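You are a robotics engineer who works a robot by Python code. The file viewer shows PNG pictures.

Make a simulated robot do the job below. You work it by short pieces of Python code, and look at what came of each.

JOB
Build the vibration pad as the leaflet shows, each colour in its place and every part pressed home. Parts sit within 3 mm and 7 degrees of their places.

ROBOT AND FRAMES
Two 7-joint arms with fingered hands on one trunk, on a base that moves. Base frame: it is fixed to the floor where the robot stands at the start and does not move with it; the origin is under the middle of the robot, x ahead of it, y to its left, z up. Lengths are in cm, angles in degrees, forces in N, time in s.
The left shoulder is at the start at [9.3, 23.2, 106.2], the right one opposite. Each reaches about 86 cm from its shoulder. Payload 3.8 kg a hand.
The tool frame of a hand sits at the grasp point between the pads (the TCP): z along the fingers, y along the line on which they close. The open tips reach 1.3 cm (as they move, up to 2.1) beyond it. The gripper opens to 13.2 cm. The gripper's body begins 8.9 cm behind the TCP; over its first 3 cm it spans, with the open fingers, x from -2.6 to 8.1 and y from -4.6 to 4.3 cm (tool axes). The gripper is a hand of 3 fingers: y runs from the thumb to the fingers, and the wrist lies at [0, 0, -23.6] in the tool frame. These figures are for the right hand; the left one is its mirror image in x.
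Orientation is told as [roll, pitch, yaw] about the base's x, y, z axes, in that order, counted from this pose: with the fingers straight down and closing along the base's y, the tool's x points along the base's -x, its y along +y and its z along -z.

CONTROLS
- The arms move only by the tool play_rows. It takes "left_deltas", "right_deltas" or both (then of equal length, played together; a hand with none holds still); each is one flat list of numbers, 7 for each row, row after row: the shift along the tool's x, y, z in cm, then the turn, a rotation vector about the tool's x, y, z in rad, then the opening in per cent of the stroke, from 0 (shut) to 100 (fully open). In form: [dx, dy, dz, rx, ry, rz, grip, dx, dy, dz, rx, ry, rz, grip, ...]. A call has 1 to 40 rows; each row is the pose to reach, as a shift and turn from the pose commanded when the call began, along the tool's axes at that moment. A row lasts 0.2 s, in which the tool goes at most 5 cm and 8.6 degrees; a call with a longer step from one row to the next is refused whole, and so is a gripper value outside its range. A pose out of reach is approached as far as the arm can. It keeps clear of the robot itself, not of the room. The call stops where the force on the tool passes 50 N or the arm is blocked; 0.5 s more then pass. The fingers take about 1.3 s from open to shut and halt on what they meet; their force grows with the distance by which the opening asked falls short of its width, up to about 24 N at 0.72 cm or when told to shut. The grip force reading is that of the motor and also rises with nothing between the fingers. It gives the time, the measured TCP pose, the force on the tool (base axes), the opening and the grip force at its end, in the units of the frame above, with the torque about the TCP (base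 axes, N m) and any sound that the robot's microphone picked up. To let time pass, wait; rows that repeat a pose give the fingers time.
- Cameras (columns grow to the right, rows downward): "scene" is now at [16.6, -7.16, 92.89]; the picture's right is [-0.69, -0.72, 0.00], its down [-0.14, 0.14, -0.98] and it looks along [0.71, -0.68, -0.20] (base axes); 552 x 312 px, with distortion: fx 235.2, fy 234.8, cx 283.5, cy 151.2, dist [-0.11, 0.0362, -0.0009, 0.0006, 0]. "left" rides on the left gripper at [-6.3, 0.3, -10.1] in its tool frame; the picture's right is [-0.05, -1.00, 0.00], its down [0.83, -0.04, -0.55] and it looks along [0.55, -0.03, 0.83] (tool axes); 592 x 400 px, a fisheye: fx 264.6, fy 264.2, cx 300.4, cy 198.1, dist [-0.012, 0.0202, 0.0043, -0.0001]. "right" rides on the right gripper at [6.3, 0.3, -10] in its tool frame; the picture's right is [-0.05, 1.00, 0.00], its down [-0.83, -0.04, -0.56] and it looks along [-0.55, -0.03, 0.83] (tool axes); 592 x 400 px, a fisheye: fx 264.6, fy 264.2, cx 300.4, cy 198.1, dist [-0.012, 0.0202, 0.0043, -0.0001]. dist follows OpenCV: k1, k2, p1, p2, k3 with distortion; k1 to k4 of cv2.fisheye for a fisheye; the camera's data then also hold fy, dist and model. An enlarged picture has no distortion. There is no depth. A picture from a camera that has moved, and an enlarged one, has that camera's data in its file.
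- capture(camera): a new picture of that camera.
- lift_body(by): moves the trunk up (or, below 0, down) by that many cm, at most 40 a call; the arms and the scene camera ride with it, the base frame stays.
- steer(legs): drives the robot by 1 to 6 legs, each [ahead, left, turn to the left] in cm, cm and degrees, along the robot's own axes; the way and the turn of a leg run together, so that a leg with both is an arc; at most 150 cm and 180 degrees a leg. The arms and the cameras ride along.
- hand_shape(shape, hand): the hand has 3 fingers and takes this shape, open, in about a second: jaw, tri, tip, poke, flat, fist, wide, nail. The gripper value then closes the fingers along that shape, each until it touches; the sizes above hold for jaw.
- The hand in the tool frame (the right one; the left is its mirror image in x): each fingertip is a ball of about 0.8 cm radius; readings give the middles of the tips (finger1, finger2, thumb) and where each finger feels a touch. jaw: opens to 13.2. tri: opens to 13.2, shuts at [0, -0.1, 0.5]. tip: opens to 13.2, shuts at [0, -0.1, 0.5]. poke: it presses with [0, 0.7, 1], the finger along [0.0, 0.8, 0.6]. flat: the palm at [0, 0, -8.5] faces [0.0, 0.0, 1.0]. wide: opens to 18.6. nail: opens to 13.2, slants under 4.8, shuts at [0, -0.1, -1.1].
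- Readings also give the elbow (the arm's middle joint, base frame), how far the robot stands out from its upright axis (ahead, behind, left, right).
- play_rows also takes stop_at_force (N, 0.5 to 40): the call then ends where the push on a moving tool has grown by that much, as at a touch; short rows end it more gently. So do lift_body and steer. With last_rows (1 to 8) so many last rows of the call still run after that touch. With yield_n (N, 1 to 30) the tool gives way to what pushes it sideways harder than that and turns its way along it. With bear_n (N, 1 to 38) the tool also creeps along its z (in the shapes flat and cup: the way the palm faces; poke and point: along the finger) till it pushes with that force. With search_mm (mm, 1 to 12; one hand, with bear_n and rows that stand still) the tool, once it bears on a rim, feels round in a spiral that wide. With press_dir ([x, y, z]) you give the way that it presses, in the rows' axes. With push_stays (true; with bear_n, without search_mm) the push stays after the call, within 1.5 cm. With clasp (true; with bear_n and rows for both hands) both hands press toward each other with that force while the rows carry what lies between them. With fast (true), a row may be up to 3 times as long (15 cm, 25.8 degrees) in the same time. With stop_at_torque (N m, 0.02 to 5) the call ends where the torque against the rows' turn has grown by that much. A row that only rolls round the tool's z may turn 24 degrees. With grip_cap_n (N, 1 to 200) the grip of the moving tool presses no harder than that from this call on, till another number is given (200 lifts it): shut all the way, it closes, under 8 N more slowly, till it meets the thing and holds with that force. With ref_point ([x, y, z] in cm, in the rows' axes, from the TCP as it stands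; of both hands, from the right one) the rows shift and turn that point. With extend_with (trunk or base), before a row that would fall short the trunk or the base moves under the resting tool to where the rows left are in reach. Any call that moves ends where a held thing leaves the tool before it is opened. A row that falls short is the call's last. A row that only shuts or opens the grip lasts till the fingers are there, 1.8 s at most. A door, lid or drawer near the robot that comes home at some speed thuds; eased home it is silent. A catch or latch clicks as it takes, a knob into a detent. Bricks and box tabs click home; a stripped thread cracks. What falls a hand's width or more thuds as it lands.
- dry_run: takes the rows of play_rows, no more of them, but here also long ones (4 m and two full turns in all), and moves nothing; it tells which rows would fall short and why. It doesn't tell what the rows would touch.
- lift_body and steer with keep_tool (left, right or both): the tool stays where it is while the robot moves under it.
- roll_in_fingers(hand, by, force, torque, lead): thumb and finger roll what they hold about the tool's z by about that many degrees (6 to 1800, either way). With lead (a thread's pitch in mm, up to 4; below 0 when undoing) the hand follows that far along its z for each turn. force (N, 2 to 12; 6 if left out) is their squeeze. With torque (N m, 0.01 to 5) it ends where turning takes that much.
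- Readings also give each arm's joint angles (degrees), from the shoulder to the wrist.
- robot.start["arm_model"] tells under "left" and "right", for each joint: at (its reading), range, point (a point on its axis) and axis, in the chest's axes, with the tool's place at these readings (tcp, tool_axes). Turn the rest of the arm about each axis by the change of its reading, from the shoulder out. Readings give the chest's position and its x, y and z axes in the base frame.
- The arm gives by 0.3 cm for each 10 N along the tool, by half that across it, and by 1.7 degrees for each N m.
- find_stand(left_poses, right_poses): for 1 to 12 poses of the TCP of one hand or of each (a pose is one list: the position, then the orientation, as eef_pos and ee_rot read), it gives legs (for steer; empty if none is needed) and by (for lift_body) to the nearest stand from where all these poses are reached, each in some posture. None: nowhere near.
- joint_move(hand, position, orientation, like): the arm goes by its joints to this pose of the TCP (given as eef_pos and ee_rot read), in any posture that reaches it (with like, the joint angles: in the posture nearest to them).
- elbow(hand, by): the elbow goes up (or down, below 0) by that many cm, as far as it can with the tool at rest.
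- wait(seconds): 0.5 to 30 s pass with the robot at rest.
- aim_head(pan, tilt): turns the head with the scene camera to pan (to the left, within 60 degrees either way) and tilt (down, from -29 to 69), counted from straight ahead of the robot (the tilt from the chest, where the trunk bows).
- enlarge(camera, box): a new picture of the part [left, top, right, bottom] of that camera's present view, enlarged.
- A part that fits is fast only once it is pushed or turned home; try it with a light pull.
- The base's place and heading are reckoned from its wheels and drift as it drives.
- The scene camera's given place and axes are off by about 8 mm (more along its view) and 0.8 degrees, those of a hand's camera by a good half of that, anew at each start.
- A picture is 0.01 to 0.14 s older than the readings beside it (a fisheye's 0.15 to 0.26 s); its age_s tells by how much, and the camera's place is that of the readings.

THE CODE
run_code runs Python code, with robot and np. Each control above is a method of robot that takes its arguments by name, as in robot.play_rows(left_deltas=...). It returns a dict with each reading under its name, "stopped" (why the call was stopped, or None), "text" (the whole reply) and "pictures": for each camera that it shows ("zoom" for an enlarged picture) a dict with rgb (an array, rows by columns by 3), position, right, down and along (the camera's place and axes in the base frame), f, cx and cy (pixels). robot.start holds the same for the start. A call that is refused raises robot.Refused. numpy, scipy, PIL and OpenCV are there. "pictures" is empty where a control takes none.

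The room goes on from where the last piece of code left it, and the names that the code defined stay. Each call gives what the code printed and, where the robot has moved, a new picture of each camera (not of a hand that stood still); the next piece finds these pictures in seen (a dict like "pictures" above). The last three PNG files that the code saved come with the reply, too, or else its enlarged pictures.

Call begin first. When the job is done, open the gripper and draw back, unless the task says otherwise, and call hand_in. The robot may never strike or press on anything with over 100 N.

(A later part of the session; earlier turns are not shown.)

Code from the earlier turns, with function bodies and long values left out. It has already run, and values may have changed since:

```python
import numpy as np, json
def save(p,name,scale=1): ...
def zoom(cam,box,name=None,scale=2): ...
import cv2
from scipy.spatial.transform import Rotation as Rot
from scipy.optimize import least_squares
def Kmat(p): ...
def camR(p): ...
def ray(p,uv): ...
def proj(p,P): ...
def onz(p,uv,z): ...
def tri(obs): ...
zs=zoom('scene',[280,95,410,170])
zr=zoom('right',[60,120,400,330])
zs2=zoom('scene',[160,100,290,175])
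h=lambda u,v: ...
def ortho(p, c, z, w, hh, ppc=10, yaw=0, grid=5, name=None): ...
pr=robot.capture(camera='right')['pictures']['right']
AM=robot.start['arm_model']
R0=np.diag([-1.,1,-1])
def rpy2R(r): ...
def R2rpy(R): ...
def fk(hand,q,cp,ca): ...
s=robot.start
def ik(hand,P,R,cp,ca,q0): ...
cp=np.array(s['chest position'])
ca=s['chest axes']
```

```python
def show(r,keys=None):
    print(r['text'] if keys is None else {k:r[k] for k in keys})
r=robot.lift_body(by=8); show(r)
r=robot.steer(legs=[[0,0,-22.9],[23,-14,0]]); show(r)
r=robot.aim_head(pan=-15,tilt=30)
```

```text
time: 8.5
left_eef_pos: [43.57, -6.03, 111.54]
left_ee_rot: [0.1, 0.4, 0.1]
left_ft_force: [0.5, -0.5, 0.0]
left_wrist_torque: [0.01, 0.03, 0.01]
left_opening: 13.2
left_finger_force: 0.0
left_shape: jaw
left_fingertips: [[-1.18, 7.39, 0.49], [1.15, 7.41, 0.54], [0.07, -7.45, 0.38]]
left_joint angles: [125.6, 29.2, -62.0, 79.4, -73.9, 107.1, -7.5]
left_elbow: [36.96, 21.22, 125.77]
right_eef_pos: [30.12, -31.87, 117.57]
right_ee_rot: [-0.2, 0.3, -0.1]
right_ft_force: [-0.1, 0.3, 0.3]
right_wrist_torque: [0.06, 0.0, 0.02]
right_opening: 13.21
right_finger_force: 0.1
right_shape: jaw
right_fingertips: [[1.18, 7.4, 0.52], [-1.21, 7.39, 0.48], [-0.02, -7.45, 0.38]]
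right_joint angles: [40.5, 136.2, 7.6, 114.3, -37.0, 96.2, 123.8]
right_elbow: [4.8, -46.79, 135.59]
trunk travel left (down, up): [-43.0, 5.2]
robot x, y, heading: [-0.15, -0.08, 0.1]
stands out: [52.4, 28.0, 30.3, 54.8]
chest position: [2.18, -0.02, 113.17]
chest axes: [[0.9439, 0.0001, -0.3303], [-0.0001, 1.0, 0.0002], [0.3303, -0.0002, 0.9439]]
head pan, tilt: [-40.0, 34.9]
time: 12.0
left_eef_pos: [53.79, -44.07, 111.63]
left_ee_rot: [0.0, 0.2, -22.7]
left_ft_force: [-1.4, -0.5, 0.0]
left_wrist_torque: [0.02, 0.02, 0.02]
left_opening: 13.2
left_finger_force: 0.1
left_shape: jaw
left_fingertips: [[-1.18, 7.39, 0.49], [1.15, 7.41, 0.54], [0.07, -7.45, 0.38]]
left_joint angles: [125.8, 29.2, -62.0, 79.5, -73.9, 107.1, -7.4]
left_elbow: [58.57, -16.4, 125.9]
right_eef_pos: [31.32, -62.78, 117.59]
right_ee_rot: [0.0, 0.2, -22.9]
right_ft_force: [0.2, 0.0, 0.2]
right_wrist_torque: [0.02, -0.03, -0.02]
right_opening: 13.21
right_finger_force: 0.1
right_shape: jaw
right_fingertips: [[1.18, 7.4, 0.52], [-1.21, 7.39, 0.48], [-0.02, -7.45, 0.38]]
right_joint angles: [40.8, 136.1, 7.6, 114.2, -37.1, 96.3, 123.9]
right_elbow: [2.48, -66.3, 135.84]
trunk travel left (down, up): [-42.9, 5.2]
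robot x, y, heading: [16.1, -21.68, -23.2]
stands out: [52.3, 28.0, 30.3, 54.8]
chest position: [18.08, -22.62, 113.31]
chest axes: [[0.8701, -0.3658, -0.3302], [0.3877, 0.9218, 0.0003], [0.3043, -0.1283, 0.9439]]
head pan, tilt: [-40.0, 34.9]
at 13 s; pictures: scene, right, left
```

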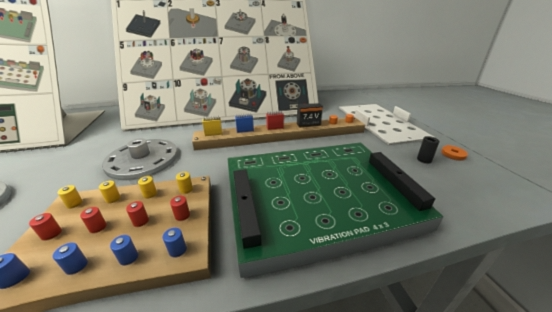

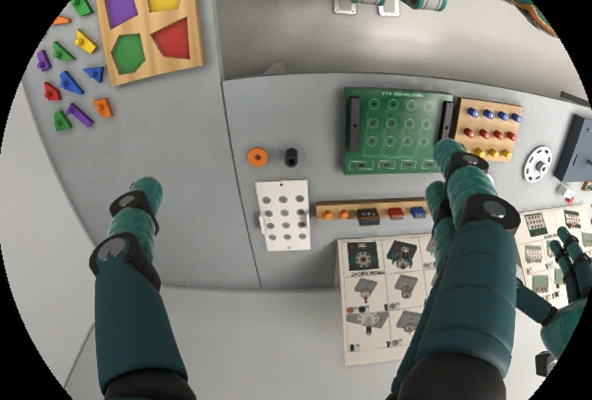

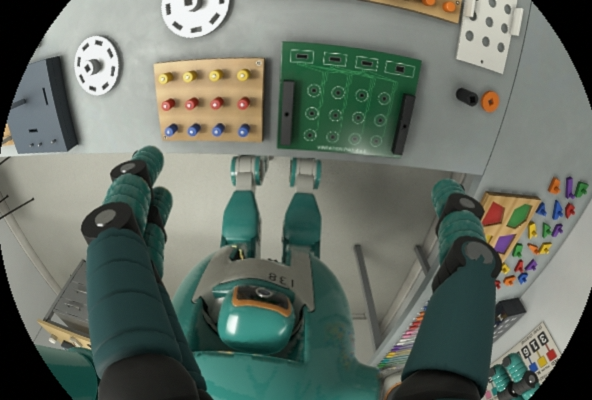

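```python
TH=-22.9
RT=Rot.from_euler('z',TH,degrees=True).as_matrix()   # T -> base
def Tpose(r,hand):
    return RT.T@np.array(r[hand+'_eef_pos']), RT.T@rpy2R(r[hand+'_ee_rot'])
def Tcam(p):
    q=dict(p)
    for k in('position','right','down','along'): q[k]=RT.T@np.asarray(p[k],float)
    return q
S={'r':r}
def upd(r):
    if 'right_eef_pos' in r or 'left_eef_pos' in r:
        d=dict(S['r']); d.update(r); S['r']=d
    return r
def pose(hand='right'): return Tpose(S['r'],hand)
def brief(hand='right',r=None):
    r=r or S['r']; P,R=Tpose(r,hand)
    print(hand,'P',P,'rpy',R2rpy(R).round(1),'F',(RT.T@np.array(r[hand+'_ft_force'])).round(1),'Tq',(RT.T@np.array(r[hand+'_wrist_torque'])).round(2),'open',r[hand+'_opening'],'gf',r[hand+'_finger_force'],'stopped',r.get('stopped'))
def Y(yaw,roll=0,pitch=0): return rpy2R([roll,pitch,yaw])
G={'left':100,'right':100}
def mkrows(hand,way,step=4.0,astep=7.5,P0=None,R0_=None):
    P,R=pose(hand)
    if P0 is not None: P=P0
    if R0_ is not None: R=R0_
    rows=[]; Pc,Rc=P,R
    for (Pw,Rw,g) in way:
        Pw=Pc if Pw is None else np.asarray(Pw,float); Rw=Rc if Rw is None else Rw
        rv=Rot.from_matrix(Rc.T@Rw).as_rotvec()
        n=int(max(1,np.ceil(np.linalg.norm(Pw-Pc)/step),np.ceil(np.degrees(np.linalg.norm(rv))/astep)))
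        for i in range(1,n+1):
            Pi=Pc+(Pw-Pc)*i/n; Ri=Rc@Rot.from_rotvec(rv*i/n).as_matrix()
            rows.append(np.r_[R.T@(Pi-P),Rot.from_matrix(R.T@Ri).as_rotvec(),G[hand] if g is None else g])
        Pc,Rc=Pw,Rw
    return np.array(rows)
def play(hand,rows,**kw):
    rows=np.asarray(rows,float).reshape(-1,7)
    r=robot.play_rows(**{hand+'_deltas':[float(x) for x in rows.ravel()]},**kw); G[hand]=float(rows[-1,6]); upd(r)
    if r['stopped']: print('STOPPED:',r['stopped'])
    return r
def go(P=None,R=None,g=None,hand='right',step=4.0,astep=7.5,**kw):
    return play(hand,mkrows(hand,[(P,R,g)],step,astep),**kw)
def jmove(hand,P,R,like=None):
    kw={} if like is None else {'like':[float(x) for x in like]}
    return upd(robot.joint_move(hand=hand,position=[float(x) for x in RT@np.asarray(P,float)],orientation=[float(x) for x in R2rpy(RT@R)],**kw))
def cap(cam): return Tcam(robot.capture(camera=cam)['pictures'][cam])
def zm(cam,box,name=None,scale=2): return Tcam(zoom(cam,box,name,scale))
def chest(): return RT.T@np.array(S['r']['chest position']), (RT.T@np.array(S['r']['chest axes']).T).T
upd(robot.wait(seconds=0.5))
brief('left');brief('right'); print(chest())
pl=cap('left'); pr=cap('right')
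ortho(pl,[72,-25],80.8,80,50,ppc=14,name='a.png'); ortho(pr,[72,-25],80.8,80,50,ppc=14,name='b.png')
r=go([55,22,110],Y(0),hand='left'); brief('left'); print(r['text'])
```

```text
left P [ 66.61 -19.82 111.74] rpy [0.  0.1 0.2] F [ 0.9 -0.5 -0.6] Tq [ 0.04 -0.    0.03] open 13.2 gf 0.0 stopped None
right P [ 53.23 -45.62 117.64] rpy [ 0.   0.1 -0. ] F [-0.7  0.3  0.2] Tq [0.01 0.01 0.  ] open 13.21 gf 0.1 stopped None
(array([ 25.41, -13.79, 113.32]), array([[ 0.94,  0.  , -0.33],
       [-0.  ,  1.  ,  0.  ],
       [ 0.33,  0.  ,  0.94]]))
left P [ 55.14  22.01 109.9 ] rpy [-0.1  0.2  0.1] F [0.4 0.5 0.1] Tq [-0.02  0.   -0.03] open 13.2 gf 0.1 stopped None
time: 16.4
left_eef_pos: [59.36, -1.18, 109.9]
left_ee_rot: [-0.1, 0.2, -22.8]
left_ft_force: [0.6, 0.3, 0.1]
left_wrist_torque: [-0.02, 0.01, -0.03]
left_opening: 13.2
left_finger_force: 0.1
left_shape: jaw
left_fingertips: [[-1.18, 7.39, 0.49], [1.15, 7.41, 0.54], [0.07, -7.45, 0.38]]
left_joint angles: [103.6, 111.4, -54.8, 124.7, -58.2, 103.4, -45.5]
left_elbow: [46.11, 24.2, 124.97]
right_eef_pos: [31.27, -62.74, 117.64]
right_ee_rot: [0.0, 0.1, -22.9]
right_ft_force: [0.1, 0.9, 0.3]
right_wrist_torque: [-0.01, 0.0, 0.01]
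right_opening: 13.21
right_finger_force: 0.0
right_shape: jaw
right_fingertips: [[1.18, 7.4, 0.52], [-1.21, 7.39, 0.48], [-0.02, -7.45, 0.38]]
right_joint angles: [40.5, 136.0, 7.7, 114.3, -37.2, 96.1, 123.8]
right_elbow: [2.43, -66.59, 136.01]
left joints allow a turn about the tool's z of: [120.0, -210.0]
trunk travel left (down, up): [-42.9, 5.2]
robot x, y, heading: [16.12, -21.71, -23.2]
stands out: [40.8, 28.0, 61.5, 54.8]
chest position: [17.88, -22.45, 113.34]
chest axes: [[0.8712, -0.3665, -0.3267], [0.3878, 0.9218, 0.0], [0.3011, -0.1267, 0.9451]]
head pan, tilt: [-15.1, 30.0]
at 16 s; pictures: scene, left, a.png, b.png
```

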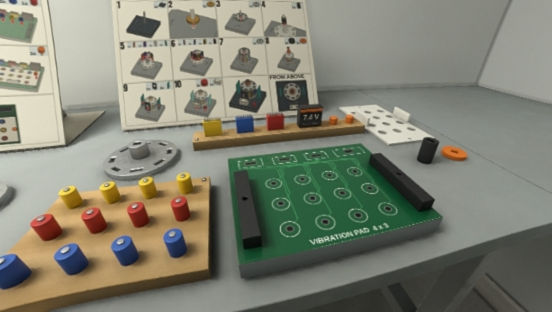

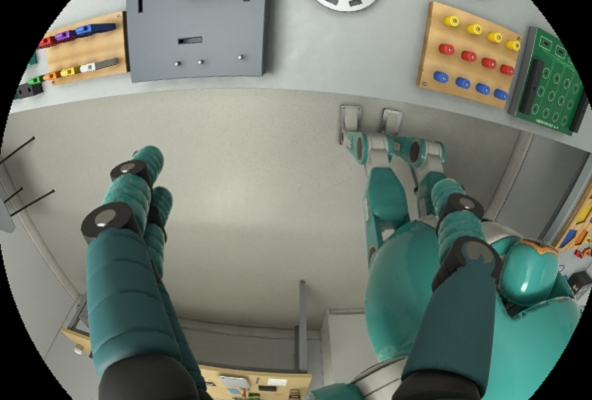

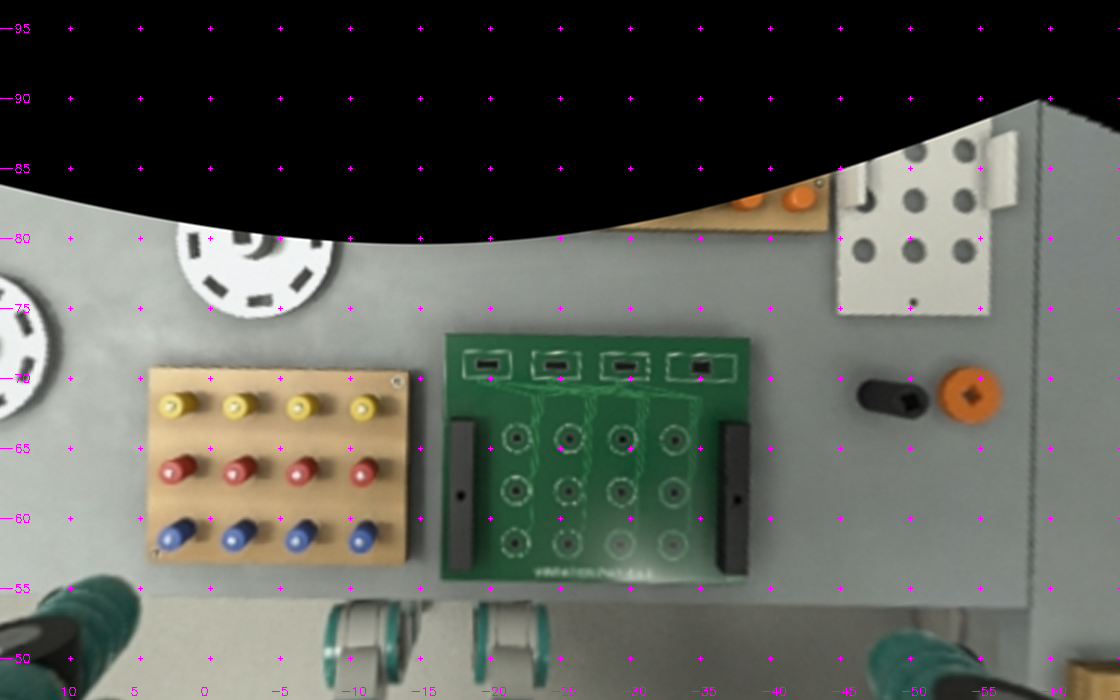

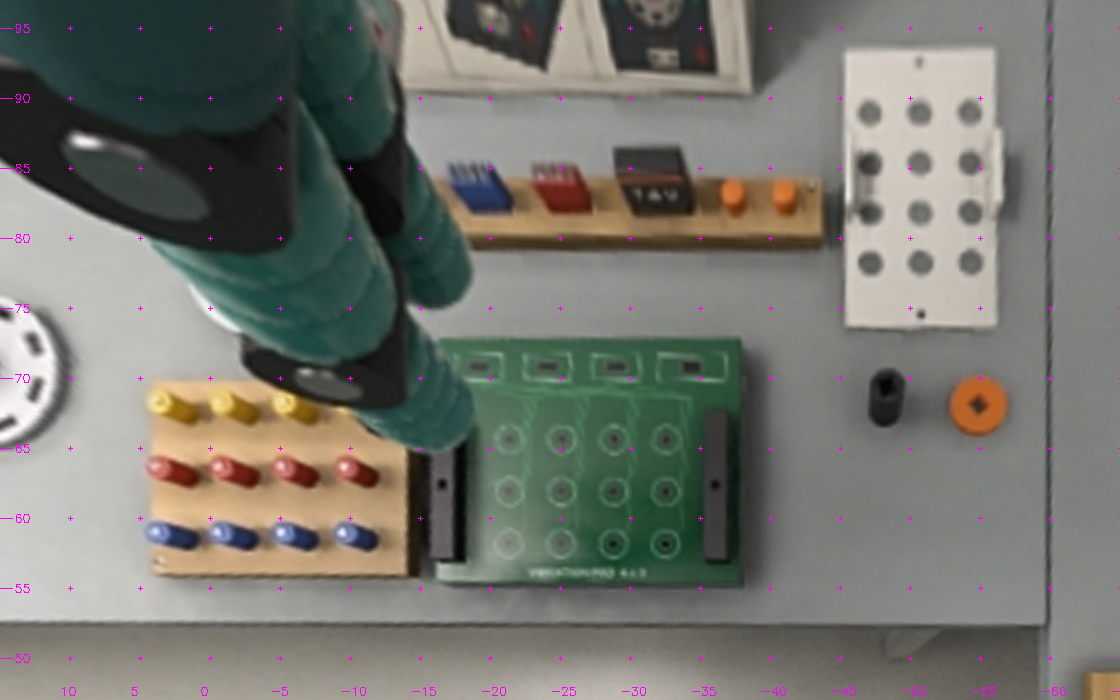

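```python
cp,ca=chest()
for P,yw in(([62,-30,105],90),([62,-30,83],90),([83,-20,83],90),([60,2,83],90),([84,-50,81],180),([84,-50,81],0),([62,-28,84],270)):
    q,e=ik('right',np.array(P,float),Y(yw),cp,ca,np.array([100,70,-70,100,-70,85,150-yw])); print(P,yw,q.round(0),round(e,2),fk('right',q,cp,ca)[2][3])
r=go([62,-32,108],Y(90),step=3,astep=6); print(r['text']); brief()
```

```text
[62, -30, 105] 90 [127.  74. -83. 121. -64.  88.  73.] 0.0 [ 50.85 -57.75 128.2 ]
[62, -30, 83] 90 [ 98.  66. -89. 125. -97.  73.  82.] 0.0 [ 54.97 -57.56 115.89]
[83, -20, 83] 90 [106.  33. -91.  61. -81.  75.  50.] 0.0 [ 62.04 -40.09 113.84]
[60, 2, 83] 90 [116.  10. -92.  84. -84.  71.  97.] 0.0 [ 60.32 -26.45 115.87]
[84, -50, 81] 180 [ 93.  61. -86.  61. -81.  73. -71.] 0.0 [ 55.93 -56.36 112.75]
[84, -50, 81] 0 [ 93.  61. -87.  61. -80.  73. 109.] 0.0 [ 55.97 -56.31 112.93]
[62, -28, 84] 270 [102.  63. -90. 124. -95.  73. -96.] 0.0 [ 56.18 -55.86 116.8 ]
time: 20.0
left_eef_pos: [59.33, -1.22, 109.95]
left_ee_rot: [0.0, 0.2, -22.8]
left_ft_force: [-0.5, -0.7, 0.1]
left_wrist_torque: [0.0, -0.03, 0.03]
left_opening: 13.2
left_finger_force: 0.0
left_shape: jaw
left_fingertips: [[-1.18, 7.39, 0.49], [1.15, 7.41, 0.54], [0.07, -7.45, 0.38]]
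left_joint angles: [104.0, 111.3, -54.4, 124.7, -58.1, 103.9, -45.1]
left_elbow: [46.03, 24.25, 124.7]
right_eef_pos: [44.8, -53.65, 107.99]
right_ee_rot: [0.0, -0.1, 67.2]
right_ft_force: [-1.1, -0.7, -0.5]
right_wrist_torque: [0.01, 0.02, -0.01]
right_opening: 13.21
right_finger_force: 0.0
right_shape: jaw
right_fingertips: [[1.18, 7.4, 0.52], [-1.21, 7.39, 0.48], [-0.02, -7.45, 0.38]]
right_joint angles: [-18.3, 144.7, 59.0, 109.7, -47.9, 79.9, 54.4]
right_elbow: [18.33, -67.39, 134.86]
right joints allow a turn about the tool's z of: [120.0, -240.0]
trunk travel left (down, up): [-42.9, 5.2]
robot x, y, heading: [16.12, -21.71, -23.2]
stands out: [47.5, 28.0, 61.5, 48.9]
chest position: [18.14, -22.47, 113.24]
chest axes: [[0.8699, -0.3659, -0.3308], [0.3877, 0.9218, 0.0], [0.3049, -0.1283, 0.9437]]
head pan, tilt: [-15.1, 30.0]
right P [ 62.15 -31.99 107.99] rpy [ 0.  -0.1 90.1] F [-0.7 -1.1 -0.5] Tq [ 0.    0.02 -0.01] open 13.21 gf 0.0 stopped None
at 20 s; pictures: scene, right
```

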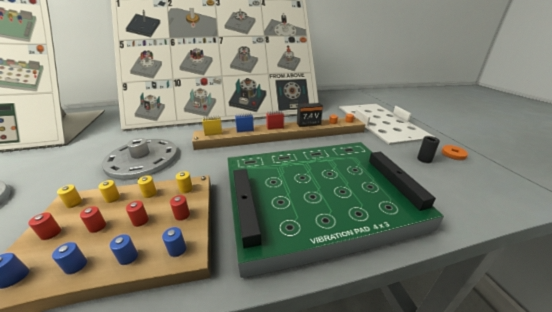

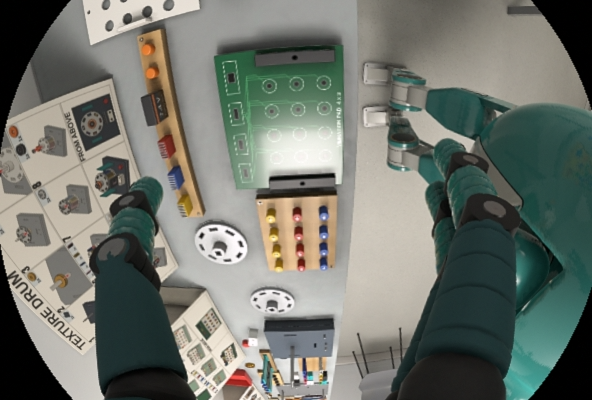

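```python
r=jmove('right',[64,-30,106],Y(90),like=[120,70,-80,115,-66,88,70]); print(r['text']); brief()
```

```text
time: 25.4
left_eef_pos: [59.33, -1.2, 109.94]
left_ee_rot: [0.1, 0.0, -22.8]
left_ft_force: [-1.1, -0.5, -0.4]
left_wrist_torque: [0.05, 0.03, 0.01]
left_opening: 13.2
left_finger_force: 0.0
left_shape: jaw
left_fingertips: [[-1.18, 7.39, 0.49], [1.15, 7.41, 0.54], [0.07, -7.45, 0.38]]
left_joint angles: [105.3, 111.3, -55.9, 124.8, -58.2, 103.8, -45.1]
left_elbow: [46.03, 24.25, 124.7]
right_eef_pos: [47.42, -52.69, 106.02]
right_ee_rot: [0.2, 0.1, 67.2]
right_ft_force: [-0.7, 0.9, -0.8]
right_wrist_torque: [-0.02, -0.01, 0.02]
right_opening: 13.21
right_finger_force: 0.2
right_shape: jaw
right_fingertips: [[1.18, 7.4, 0.52], [-1.21, 7.39, 0.48], [-0.02, -7.45, 0.38]]
right_joint angles: [123.5, 72.5, -77.7, 115.9, -65.1, 92.7, 71.1]
right_elbow: [25.43, -73.25, 127.02]
trunk travel left (down, up): [-42.9, 5.2]
robot x, y, heading: [16.12, -21.71, -23.2]
stands out: [49.4, 28.0, 61.5, 50.2]
chest position: [18.12, -22.45, 113.28]
chest axes: [[0.8702, -0.366, -0.3297], [0.3877, 0.9218, -0.0001], [0.3039, -0.1278, 0.9441]]
head pan, tilt: [-15.1, 30.0]
right P [ 64.19 -30.09 106.02] rpy [ 0.2  0.1 90.1] F [-1.   0.6 -0.8] Tq [-0.01 -0.02  0.02] open 13.21 gf 0.2 stopped None
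at 25 s; pictures: scene, right
```

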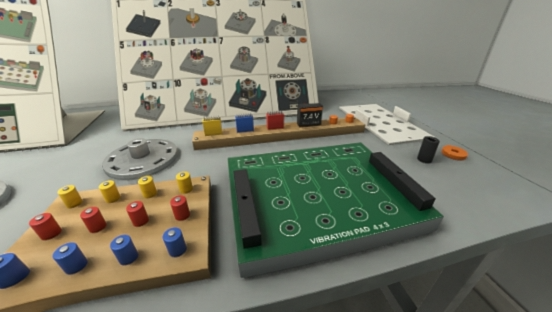

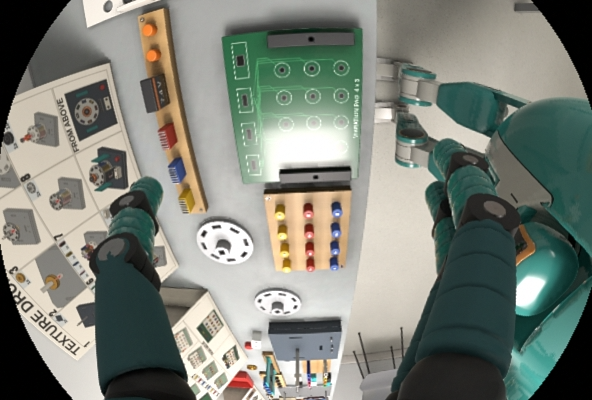

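```python
r=go([63,-30,91],Y(90),step=3); upd(robot.wait(seconds=0.5)); brief()
p=cap('right'); 
z=zm('right',[190,40,410,260],'a.png',2); print({k:v for k,v in z.items() if k!='rgb'}, z['rgb'].shape)
```

```text
right P [ 62.65 -29.86  91.17] rpy [-0.2 -0.1 90.1] F [ 0.6 -0.7  0. ] Tq [0. 0. 0.] open 13.21 gf 0.0 stopped None
{'position': array([ 62.21, -36.21, 100.97]), 'right': array([-1.  ,  0.05, -0.01]), 'down': array([0.04, 0.83, 0.56]), 'along': array([ 0.03,  0.56, -0.83]), 'f': 581.4, 'cx': 297.1, 'cy': 435.0, 'age_s': 0.227} (592, 592, 3)
at 28 s; pictures: scene, right, a.png
```

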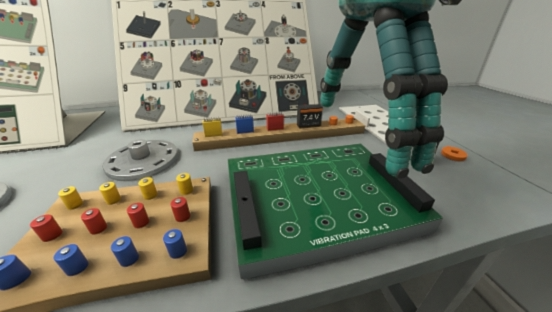

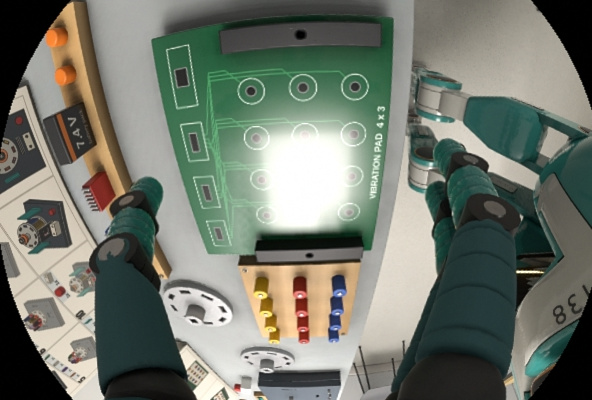

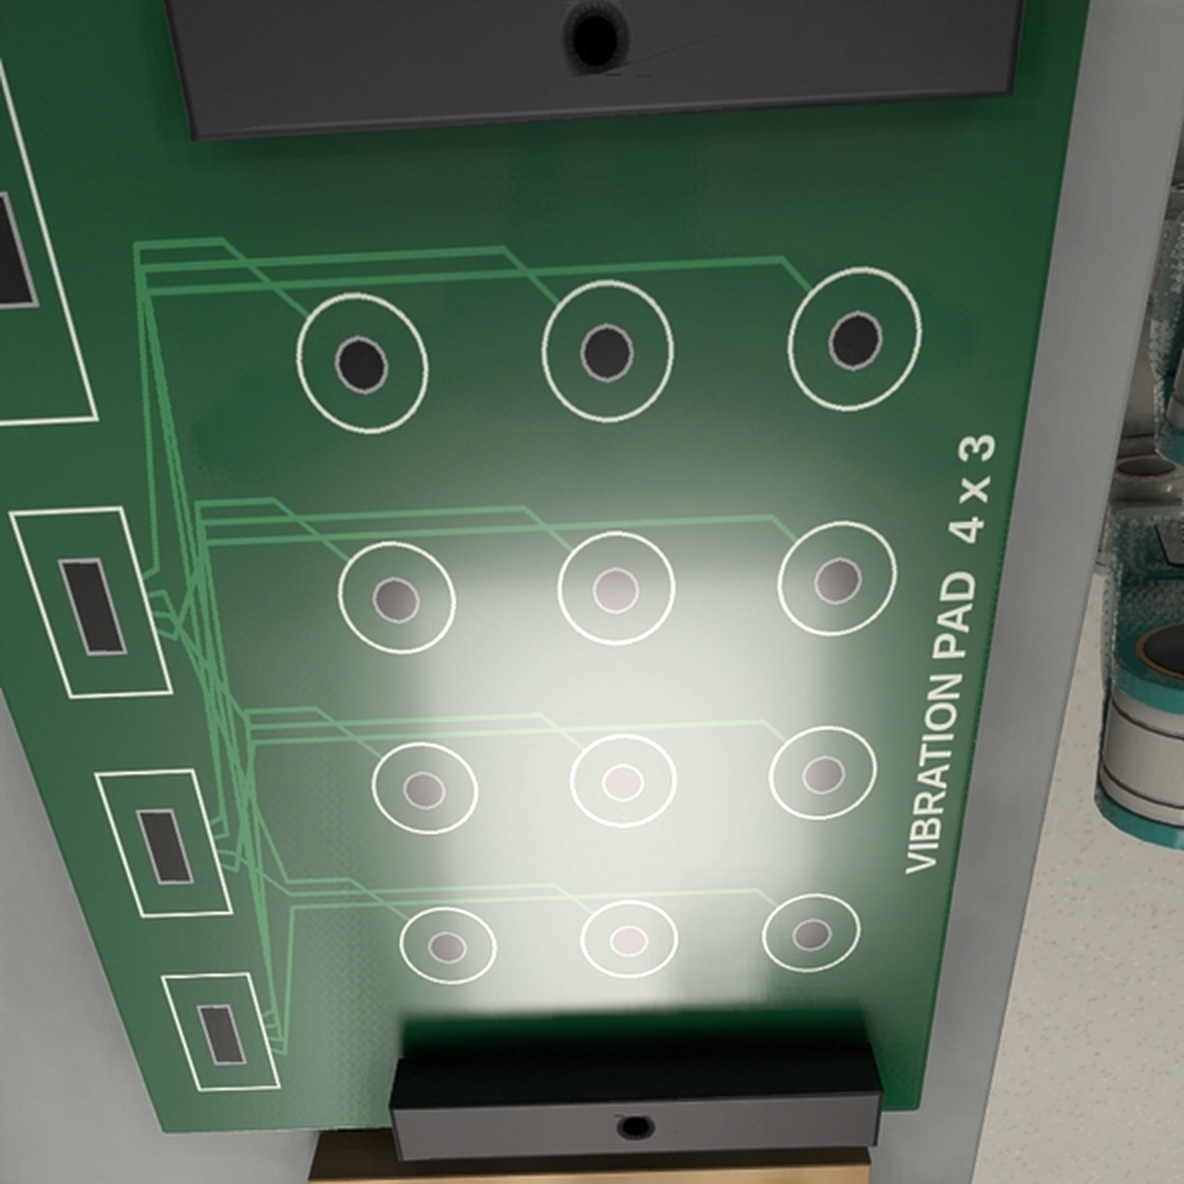

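```python
CAMI={c:Tcam(robot.start['pictures'][c]) for c in('left','right','scene')}
def camtool(hand):
    p=Tcam(robot.start['pictures'][hand]); P,R=Tpose(robot.start,hand)
    return R.T@(p['position']-P), R.T@camR(p)
CT={h:camtool(h) for h in('left','right')}
print(CT['right'])
def nowcam(cam):
    if cam=='scene': return cap('scene')
    P,R=pose(cam); q=dict(CAMI[cam]); t,Rc=CT[cam]; M=R@Rc
    q.update(position=P+R@t,right=M[:,0],down=M[:,1],along=M[:,2]); return q
def zat(cam,pts,margin=10,name=None,scale=2,minsize=0):
    p=nowcam(cam); uv=proj(p,pts); H,W=p['rgb'].shape[:2]
    lo=uv.min(0)-margin; hi=uv.max(0)+margin; c=(lo+hi)/2; hs=np.maximum((hi-lo)/2,minsize/2)
    lo=np.maximum(c-hs,0); hi=np.minimum(c+hs,[W,H])
    z=zm(cam,[lo[0],lo[1],hi[0],hi[1]],name,scale)
    if cam!='scene': z['tool']=pose(cam)
    z['cam']=cam; z['chest']=chest(); z['head']=S['r'].get('head pan, tilt')
    return z
holes0=np.array([[65.7-3.75*i,-21.6-3.75*j,80.8] for i in range(3) for j in range(4)])
def settle(t=0.5): return upd(robot.wait(seconds=t))
views=[]
def addview():
    settle(); z=zat('right',holes0,margin=22); views.append(z); brief(); return z
addview()
for P,R in (([65,-35,90],Y(90)),([60,-27,94],Y(90)),([63,-30,92],Y(135)),([65,-27,91],Y(180)),([66,-27,93],Y(180,0,-15)),([63,-27,92],Y(215))):
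    go(P,R,step=3,astep=7); addview()
def sheet(ims,name,cols=3,sz=400):
    rows=(len(ims)+cols-1)//cols; out=np.zeros((rows*sz,cols*sz,3),np.uint8)
    for i,a in enumerate(ims):
        a=np.asarray(a['rgb'] if isinstance(a,dict) else a).astype(np.uint8); s=sz/max(a.shape[:2]); b=cv2.resize(a,(int(a.shape[1]*s),int(a.shape[0]*s)),interpolation=cv2.INTER_AREA if s<1 else cv2.INTER_CUBIC)
        out[(i//cols)*sz:(i//cols)*sz+b.shape[0],(i%cols)*sz:(i%cols)*sz+b.shape[1]]=b
    save(out,name)
sheet(views,'a.png',4,300)
```

```text
(array([ 6.23,  0.33, -9.86]), array([[-0.05, -0.83, -0.55],
       [ 1.  , -0.04, -0.03],
       [-0.  , -0.56,  0.83]]))
right P [ 62.65 -29.86  91.16] rpy [-0.2 -0.1 90.1] F [-0.5  0.4 -1.1] Tq [ 0.03 -0.01  0.  ] open 13.21 gf 0.0 stopped None
right P [ 65.42 -34.87  89.89] rpy [ 0.  -0.1 89.8] F [0.1 0.8 0.1] Tq [ 0.02 -0.04  0.02] open 13.21 gf 0.1 stopped None
right P [ 59.9  -27.23  93.94] rpy [ 0.1 -0.1 89.7] F [-0.9  0.1  0.1] Tq [0.04 0.02 0.01] open 13.21 gf 0.0 stopped None
right P [ 62.96 -29.84  91.86] rpy [  0.2   0.1 135.2] F [-0.5  0.2 -0.5] Tq [0.   0.02 0.  ] open 13.21 gf 0.0 stopped None
right P [ 64.81 -27.14  91.17] rpy [   0.     0.  -179.6] F [ 0.8 -1.1  0.1] Tq [ 0.02 -0.    0.01] open 13.21 gf 0.1 stopped None
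right P [ 66.22 -27.12  92.97] rpy [ -0.1 -15.  179.7] F [ 0.7 -0.3  0.3] Tq [-0.01  0.01 -0.03] open 13.21 gf 0.0 stopped None
right P [ 62.97 -26.74  91.97] rpy [   0.3    0.3 -144.8] F [0.1 0.2 0.5] Tq [ 0.   -0.01  0.01] open 13.21 gf 0.1 stopped None
at 39 s; pictures: scene, right, a.png
```

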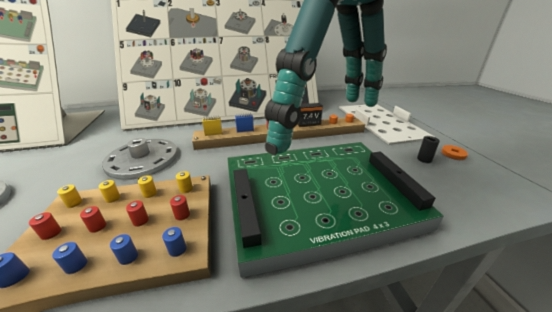

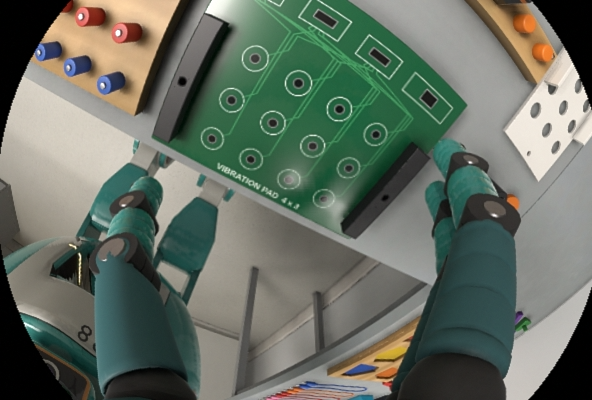

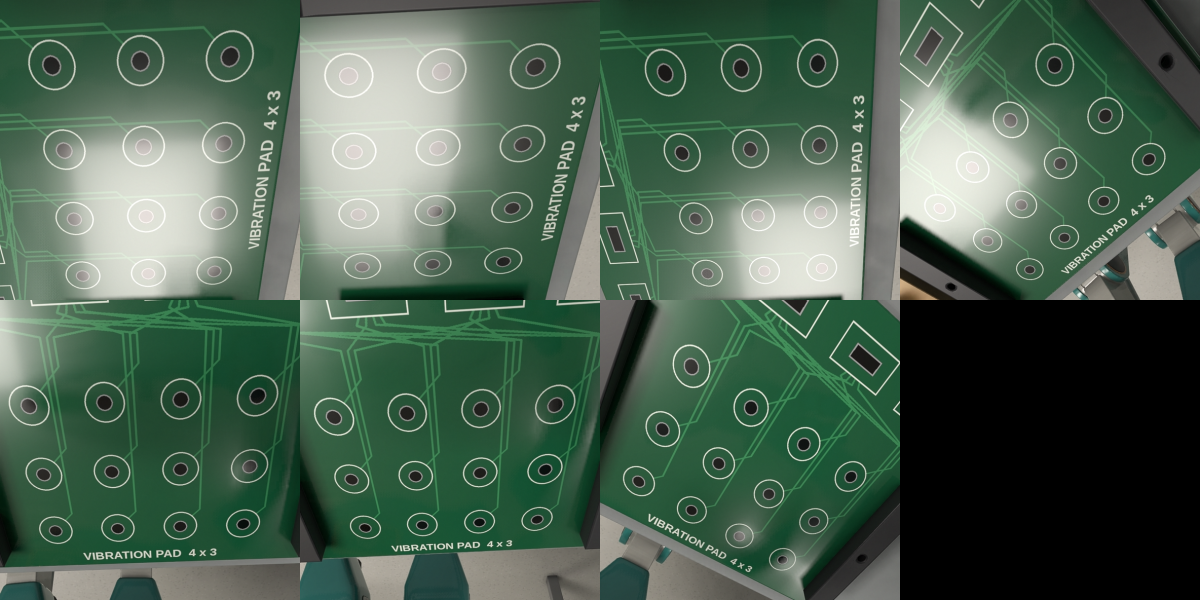

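```python
for P,R in (([64,-28,93],Y(180,12,0)),([63,-29,93],Y(90,18,0)),([63,-29,93],Y(90,-12,0)),([63,-28,93],Y(90,0,-12)),([62,-28,92],Y(50)),([62,-28,97],Y(90)),([63,-29,88],Y(90))):
    go(P,R,step=3,astep=7); addview()
from scipy import ndimage as ndi
def patch(p,c,w=4.0,ppc=40):
    n=int(w*ppc); g=(np.arange(n)-(n-1)/2)/ppc
    X=c[0]-g[:,None]+0*g[None,:]; Yy=c[1]-g[None,:]+0*g[:,None]
    P=np.stack([X,Yy,np.full_like(X,c[2])],-1).reshape(-1,3)
    uv=proj(p,P).reshape(n,n,2).astype(np.float32)
    im=cv2.remap(np.asarray(p['rgb']).astype(np.float32),uv[...,0],uv[...,1],cv2.INTER_LINEAR,borderValue=(np.nan,)*3)
    return im,g
def sample(p,P):
    uv=proj(p,P.reshape(-1,3)); a=np.asarray(p['rgb']).astype(np.float32)
    out=np.stack([ndi.map_coordinates(a[...,k],[uv[:,1],uv[:,0]],order=1,cval=np.nan) for k in range(3)],-1)
    return out.reshape(P.shape[:-1]+(3,))
def findring(p,c,r=0.98,search=0.9):
    ppc=25; im,g=patch(p,c,2*(r+search)+0.4,ppc); a=np.nan_to_num(im[...,0],nan=np.nanmedian(im[...,0]) if np.isfinite(im).any() else 0)
    a=a-cv2.GaussianBlur(a,(0,0),3); a=np.clip(a,-15,25)
    k=int((r+0.2)*ppc); yy,xx=np.mgrid[-k:k+1,-k:k+1]/ppc; T=np.exp(-((np.hypot(xx,yy)-r)/0.05)**2).astype(np.float32)
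    m=cv2.matchTemplate(a.astype(np.float32),T-T.mean(),cv2.TM_CCORR); i,j=np.unravel_index(m.argmax(),m.shape)
    c=np.array([c[0]-g[i+k],c[1]-g[j+k],c[2]])
    th=np.linspace(0,2*np.pi,72,endpoint=False); rr=np.linspace(r-0.22,r+0.22,45)
    P=c+np.stack([np.cos(th)[:,None]*rr,np.sin(th)[:,None]*rr,0*th[:,None]*rr],-1)
    s=sample(p,P)[...,0]; ok=np.isfinite(s).all(1); s=np.nan_to_num(s)
    s=ndi.gaussian_filter1d(s,1.5,axis=1); s=s-np.linspace(s[:,0],s[:,-1],45).T
    pk=s.max(1); ok&=pk>10
    w=np.clip(s-0.5*pk[:,None],0,None); rad=(w*rr).sum(1)/(w.sum(1)+1e-9)
    if ok.sum()<45: return None
    A=np.c_[np.ones(72),np.cos(th),np.sin(th),np.cos(2*th),np.sin(2*th)]
    for _ in range(3):
        x=np.linalg.lstsq(A[ok],rad[ok],rcond=None)[0]; e=rad-A@x; ok&=np.abs(e)<max(0.02,2.5*e[ok].std())
    if ok.sum()<40 or e[ok].std()>0.02: return None
    return c+[x[1],x[2],0],x[0]
obs=[]
for vi,z in enumerate(views):
    o=[]
    for hi,h_ in enumerate(holes0):
        f=findring(z,h_)
        if f is not None: obs.append((vi,hi,proj(z,f[0])[0])); o.append(np.r_[f[0][:2]-h_[:2],f[1]])
    print(vi,len(o),np.mean(o,0),np.std(o,0))
```

```text
right P [ 63.94 -28.11  93.16] rpy [ 12.1   0.  179.7] F [ 0.3 -0.1 -0.1] Tq [0.02 0.01 0.02] open 13.21 gf 0.0 stopped None
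right P [ 63.05 -28.91  92.94] rpy [18.3 -0.1 90.2] F [-0.5 -0.2  0.7] Tq [0.01 0.01 0.03] open 13.21 gf 0.0 stopped None
right P [ 62.89 -29.03  92.92] rpy [-12.1  -0.1  90. ] F [ 0.1 -0.7 -0.2] Tq [-0.01 -0.    0.01] open 13.21 gf 0.1 stopped None
right P [ 63.2  -28.03  92.95] rpy [ -0.2 -12.   90.1] F [-0.5 -0.3 -0.2] Tq [ 0.02 -0.02  0.01] open 13.21 gf 0.1 stopped None
right P [ 61.81 -28.06  92.07] rpy [ 0.1  0.4 50. ] F [-0.8 -0.4 -0.5] Tq [0.02 0.03 0.02] open 13.21 gf 0.0 stopped None
right P [ 62.12 -27.96  96.98] rpy [ 0.1  0.  89.8] F [ 0.6 -0.7  0.6] Tq [ 0.    0.   -0.02] open 13.21 gf 0.1 stopped None
right P [ 62.77 -28.9   87.89] rpy [-0.  -0.2 90.2] F [1.6 0.6 0.3] Tq [ 0.02 -0.    0.01] open 13.21 gf 0.1 stopped None
0 12 [0.38 0.5  1.02] [0.17 0.23 0.  ]
1 5 [0.03 0.86 1.03] [0.2  0.12 0.  ]
2 12 [0.69 0.29 1.01] [0.14 0.19 0.  ]
3 9 [0.11 0.68 1.02] [0.18 0.19 0.  ]
4 12 [-0.45  0.43  1.02] [0.17 0.25 0.  ]
5 12 [-0.5   0.45  1.01] [0.12 0.18 0.  ]
6 12 [-0.4   0.15  1.02] [0.18 0.24 0.  ]
7 12 [-0.39  0.47  1.01] [0.16 0.22 0.  ]
8 12 [0.33 0.27 1.01] [0.14 0.2  0.  ]
9 12 [0.58 0.45 1.02] [0.18 0.24 0.  ]
10 12 [0.43 0.49 1.02] [0.17 0.23 0.  ]
11 12 [ 0.52 -0.02  1.02] [0.18 0.24 0.  ]
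12 12 [0.49 0.25 1.  ] [0.11 0.15 0.  ]
13 9 [0.4  0.65 1.05] [0.28 0.28 0.  ]
at 54 s; pictures: scene, right, 081_zoom.png, 084_zoom.png, 087_zoom.png
```

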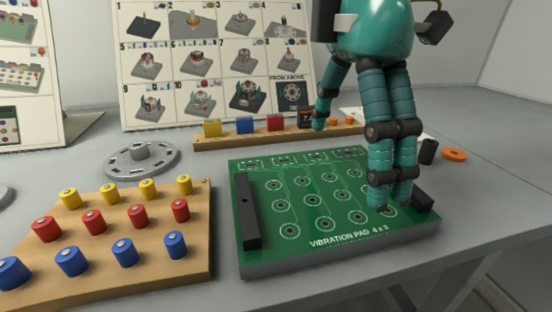

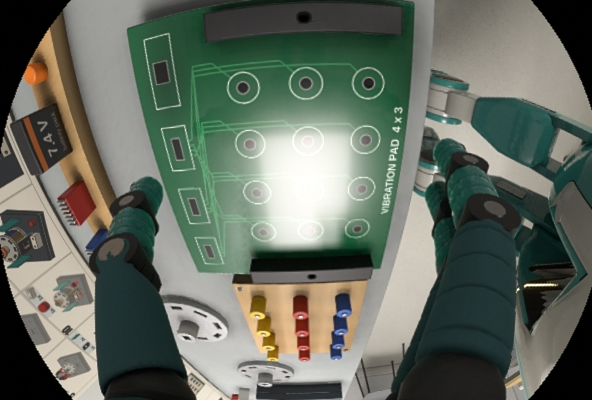

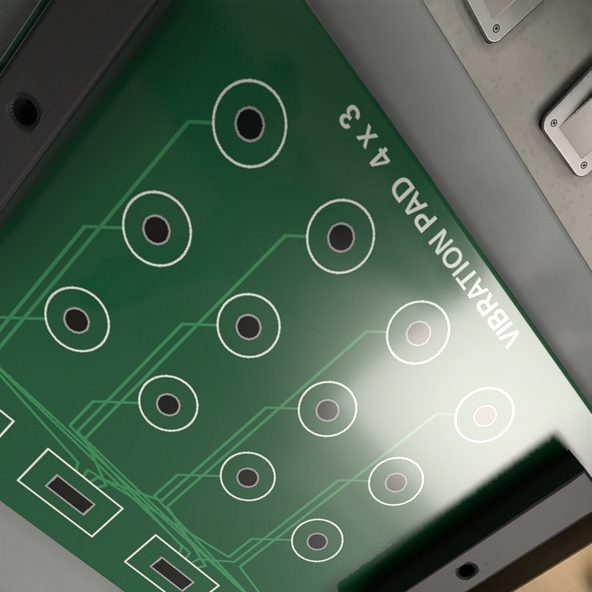

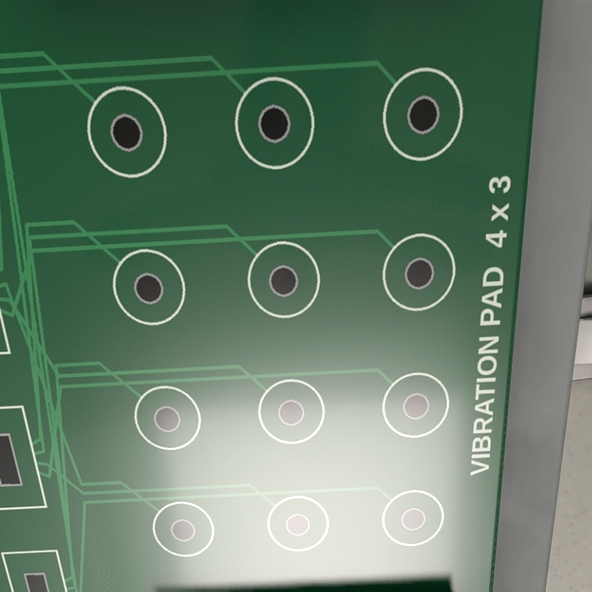

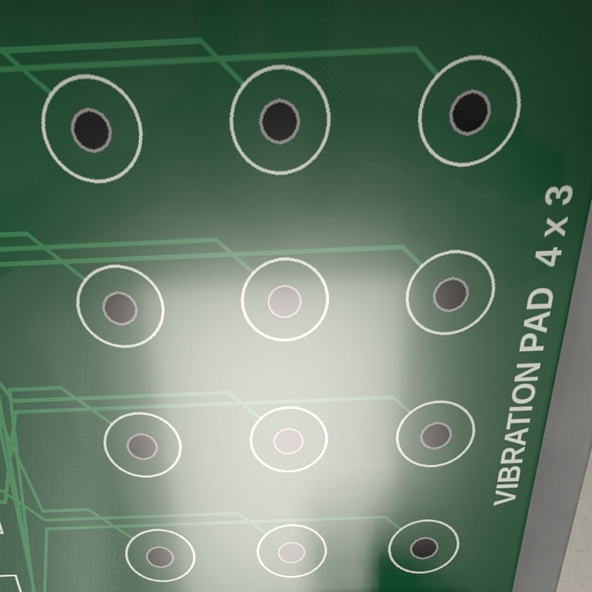

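```python
def corr(p,x):
    R=camR(p); q=dict(p); q['position']=p['position']+R@x[:3]; M=R@Rot.from_rotvec(np.radians(x[3:6])).as_matrix()
    q.update(right=M[:,0],down=M[:,1],along=M[:,2])
    if len(x)>6:
        q['f']=p['f']*(1+x[6])
        if 'fy' in p: q['fy']=p['fy']*(1+x[6])
    return q
def bpt(b,loc):
    a=np.radians(b[3]); loc=np.asarray(loc,float).reshape(-1,3); Rz=np.array([[np.cos(a),-np.sin(a),0],[np.sin(a),np.cos(a),0],[0,0,1]])
    return loc@Rz.T+b[:3]
def grid(b): return bpt(b,[[(1-i)*b[4],(1.5-j)*b[5],0] for i in range(3) for j in range(4)])
def resid(x,usef=False):
    H=grid(x[7:13]); out=[]
    cs=[corr(v,np.r_[x[:6],x[6] if usef else 0]) for v in views]
    for vi,hi,uv in obs: out.append(onz(cs[vi],uv,H[hi,2])[0,:2]-H[hi,:2])
    return np.array(out)
x0=np.r_[np.zeros(7),62,-27,80.8,0,3.8,3.8]
for usef in (True,False):
    o=least_squares(lambda x:np.r_[resid(x,usef).ravel(),0.01*x[:6],0.01*x[6]],x0)
    e=resid(o.x,usef); print(o.x.round(3).tolist(),'rms',e.std().round(4))
vi_=np.array([a[0] for a in obs])
for i in range(len(views)): print(i,(e[vi_==i].mean(0)*10).round(2),(e[vi_==i].std(0)*10).round(2))
XC={'right':o.x[:6].copy()}; B=o.x[7:13].copy()
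t,Rc=CT['right']; print('cam in tool',t+Rc@o.x[:3])
```

```text
[0.317, -0.241, 0.558, -0.53, -0.015, 0.588, -0.004, 62.04, -27.179, 82.03, -0.807, 3.643, 3.642] rms 0.0628
[0.318, -0.231, 0.492, -0.503, -0.018, 0.589, -0.0, 62.04, -27.179, 82.031, -0.809, 3.643, 3.642] rms 0.0628
0 [-0.46 -0.69] [0.17 0.1 ]
1 [-1.03  0.37] [0.15 0.14]
2 [0.08 0.36] [0.14 0.1 ]
3 [0.21 0.25] [0.18 0.19]
4 [0.01 0.02] [0.08 0.06]
5 [ 0.88 -0.02] [0.3 0.5]
6 [ 0.28 -0.52] [0.11 0.14]
7 [-0.93  0.08] [0.15 0.14]
8 [ 0.27 -1.39] [0.08 0.12]
9 [0.94 0.25] [0.11 0.24]
10 [-0.06  0.74] [0.08 0.15]
11 [-0.64 -0.62] [0.08 0.2 ]
12 [-0.21  0.55] [0.11 0.09]
13 [0.15 1.19] [0.42 0.5 ]
cam in tool [ 6.13  0.64 -9.32]
at 54 s; pictures: none, as the robot has not moved
```

```python
def pnp(p,pts,uvs,x0=None,w=0.0):
    pts=np.asarray(pts);uvs=np.asarray(uvs)
    f=lambda x:np.r_[(proj(corr(p,x),pts)-uvs).ravel(),w*x[:3]/0.1,w*x[3:]/0.2]
    o=least_squares(f,np.zeros(6)); return corr(p,o.x),o.fun[:-6].std(),o.x
def toolfromcam(c,hand='right'):
    t,Rc=CT[hand]; x=XC[hand]; t2=t+Rc@x[:3]; Rc2=Rc@Rot.from_rotvec(np.radians(x[3:6])).as_matrix()
    R=camR(c)@Rc2.T; return c['position']-R@t2,R
H=grid(B)
for i,v in enumerate(views):
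    oo=[a for a in obs if a[0]==i]
    c,s_,x=pnp(corr(v,XC['right']),[H[a[1]] for a in oo],[a[2] for a in oo])
    P,R=toolfromcam(c); Pm,Rm=v['tool']
    Pg,Rg=toolfromcam(corr(v,XC['right']))
    print(i,len(oo),'px',round(s_,2),'dP mm',((P-Pm)*10).round(1),'dR',np.degrees(Rot.from_matrix(R@Rm.T).as_rotvec()).round(2),'| given',((Pg-Pm)*10).round(1),np.degrees(Rot.from_matrix(Rg@Rm.T).as_rotvec()).round(2))
```

```text
0 12 px 0.16 dP mm [-0.1  0.3  0.8] dR [-0.44 -0.19 -0.06] | given [-0.5 -0.9 -0.4] [ 0.09 -0.17  0.02]
1 5 px 0.15 dP mm [-0.2 -1.2  0.7] dR [-0.24 -0.08 -0.1 ] | given [-1.1 -1.6  1.4] [ 0.01 -0.05 -0.06]
2 12 px 0.14 dP mm [0.7 1.2 2.2] dR [-0.65 -0.18  0.  ] | given [1.1 0.5 1.4] [-0.07 -0.05  0.09]
3 9 px 0.13 dP mm [ 0.  -1.1  2.8] dR [-0.21 -0.23 -0.06] | given [ 1.  -1.6  3.6] [ 0.05  0.09 -0.07]
4 12 px 0.13 dP mm [1.  0.1 0.9] dR [ 0.11 -0.27 -0.1 ] | given [1.4 0.3 0.6] [ 0.04 -0.01 -0.14]
5 12 px 0.13 dP mm [0.7 0.9 1.6] dR [ 0.02 -0.44  0.08] | given [ 0.5  1.  -0.8] [-0.02 -0.2   0.04]
6 12 px 0.12 dP mm [ 0.  -0.7  1.6] dR [ 0.37 -0.06 -0.  ] | given [ 0.5 -0.7  2.1] [ 0.14 -0.04 -0.01]
7 12 px 0.13 dP mm [0.5 0.3 0.3] dR [ 0.05 -0.09  0.02] | given [0.4 0.4 0.8] [0.06 0.2  0.01]
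8 12 px 0.14 dP mm [ 1.3 -0.5  1.4] dR [-0.43 -0.01 -0.04] | given [ 1.4 -2.9  0.8] [ 0.1  -0.04 -0.09]
9 12 px 0.14 dP mm [-0.3  0.1  1.6] dR [-0.53 -0.13  0.  ] | given [ 0.8 -0.8  1.7] [-0.   -0.08  0.15]
10 12 px 0.15 dP mm [-0.4 -0.1  1.7] dR [-0.56 -0.05 -0.02] | given [-0.4 -0.2  1.4] [-0.08 -0.02  0.05]
11 12 px 0.13 dP mm [0.3 0.9 1.2] dR [-0.69  0.07 -0.14] | given [-0.6 -0.9  1.4] [-0.12 -0.05 -0.01]
12 12 px 0.13 dP mm [-0.6  1.   2.1] dR [-0.5  -0.05 -0.05] | given [-0.5  0.   1.2] [0.13 0.05 0.01]
13 9 px 0.17 dP mm [ 0.7 -1.1  1.5] dR [-0.55 -0.06  0.05] | given [ 0.9 -1.2  3.5] [-0.11 -0.03  0.17]
at 54 s; pictures: none, as the robot has not moved
```

```python
targets=[([63,-30,91],Y(90)),([65,-35,90],Y(90)),([60,-27,94],Y(90)),([63,-30,92],Y(135)),([65,-27,91],Y(180)),([66,-27,93],Y(180,0,-15)),([63,-27,92],Y(215)),([64,-28,93],Y(180,12,0)),([63,-29,93],Y(90,18,0)),([63,-29,93],Y(90,-12,0)),([63,-28,93],Y(90,0,-12)),([62,-28,92],Y(50)),([62,-28,97],Y(90)),([63,-29,88],Y(90))]
Pc,Rc_=np.array([64,-30,106.]),Y(90); Pm,Rm=np.array([64.19,-30.09,106.02]),Y(90.1,0.2,0.1)
cmds=[]
for (Pt,Rt),v in zip(targets,views):
    Pc=Pc+Rc_@Rm.T@(np.array(Pt)-Pm); Rc_=Rc_@Rm.T@Rt; cmds.append((Pc.copy(),Rc_.copy())); Pm,Rm=v['tool']
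    print(((Pm-Pc)*10).round(1),np.degrees(Rot.from_matrix(Rm@Rc_.T).as_rotvec()).round(2))
def camfrom(p,PR,x,hand='right'):
    P,R=PR; t,Rc=CT[hand]; M=R@Rc; q=dict(p); q.update(position=P+R@t,right=M[:,0],down=M[:,1],along=M[:,2]); return corr(q,x)
def fit(poses):
    def resid(x):
        H=grid(x[6:12]); cs=[camfrom(v,pp,x[:6]) for v,pp in zip(views,poses)]
        return np.array([onz(cs[vi],uv,H[hi,2])[0,:2]-H[hi,:2] for vi,hi,uv in obs])
    o=least_squares(lambda x:np.r_[resid(x).ravel(),0.01*x[:6]],np.r_[np.zeros(6),62,-27,81.5,0,3.7,3.7]); e=resid(o.x)
    t,Rc=CT['right']
    print(o.x.round(3).tolist(),'rms',e.std().round(4),'cam',t+Rc@o.x[:3]); return o.x,e
xa,ea=fit([v['tool'] for v in views]); xb,eb=fit(cmds)
for i in range(len(views)): print(i,(ea[vi_==i].mean(0)*10).round(2),(eb[vi_==i].mean(0)*10).round(2))
```

```text
[-2.2  0.3  1.8] [-0.  -0.   0.2]
[2.2 1.6 0.7] [ 0.1 -0.  -0. ]
[ 1.1 -0.8  0.3] [ 0.2  0.1 -0.3]
[ 0.6  0.7 -1.3] [-0.01  0.17 -0.1 ]
[-1.3 -0.7  0.4] [-0.01  0.17  0.3 ]
[ 1.  -1.8  0. ] [ 0.08  0.17 -0.03]
[ 0.6  0.7 -0.2] [ 0.01 -0.25  0.17]
[-0.  -0.3  1.5] [-0.09 -0.25 -0.13]
[0.5 0.6 0.8] [0.01 0.05 0.07]
[-0.6  0.3  0. ] [ 0.11 -0.05  0.07]
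[ 1.4  0.1 -0.4] [ 0.11 -0.24  0.13]
[-0.5 -0.5  0.2] [-0.13  0.09  0.13]
[ 0.7 -0.1  0. ] [-0.13  0.19 -0.07]
[-1.8  0.7 -1.1] [0.07 0.19 0.13]
[0.254, -0.191, 0.449, -0.611, 0.087, 0.542, 62.037, -27.174, 82.276, -0.699, 3.589, 3.593] rms 0.0503 cam [ 6.13  0.58 -9.38]
[0.517, -0.188, 0.063, -0.736, -0.413, 0.275, 61.992, -27.169, 82.137, -0.793, 3.673, 3.677] rms 0.0837 cam [ 6.32  0.85 -9.7 ]
0 [ 0.14 -0.24] [ 2.09 -0.78]
1 [ 0.68 -0.03] [-2.45 -0.36]
2 [-1.21 -0.43] [-1.58 -0.31]
3 [0.59 0.41] [-0.07  0.21]
4 [-0.73 -0.18] [0.81 0.09]
5 [ 0.22 -0.7 ] [-0.34  0.52]
6 [0.38 0.53] [-0.19 -0.73]
7 [-0.32  0.01] [-0.22  0.53]
8 [-0.2   0.65] [-0.27  0.02]
9 [-0.07  0.14] [ 0.01 -0.36]
10 [ 0.78 -0.05] [-1.33 -0.41]
11 [-0.24 -0.26] [0.42 0.86]
12 [ 0.73 -0.17] [ 0.85 -0.01]
13 [-0.29  0.53] [1.09 0.76]
at 54 s; pictures: none, as the robot has not moved
```

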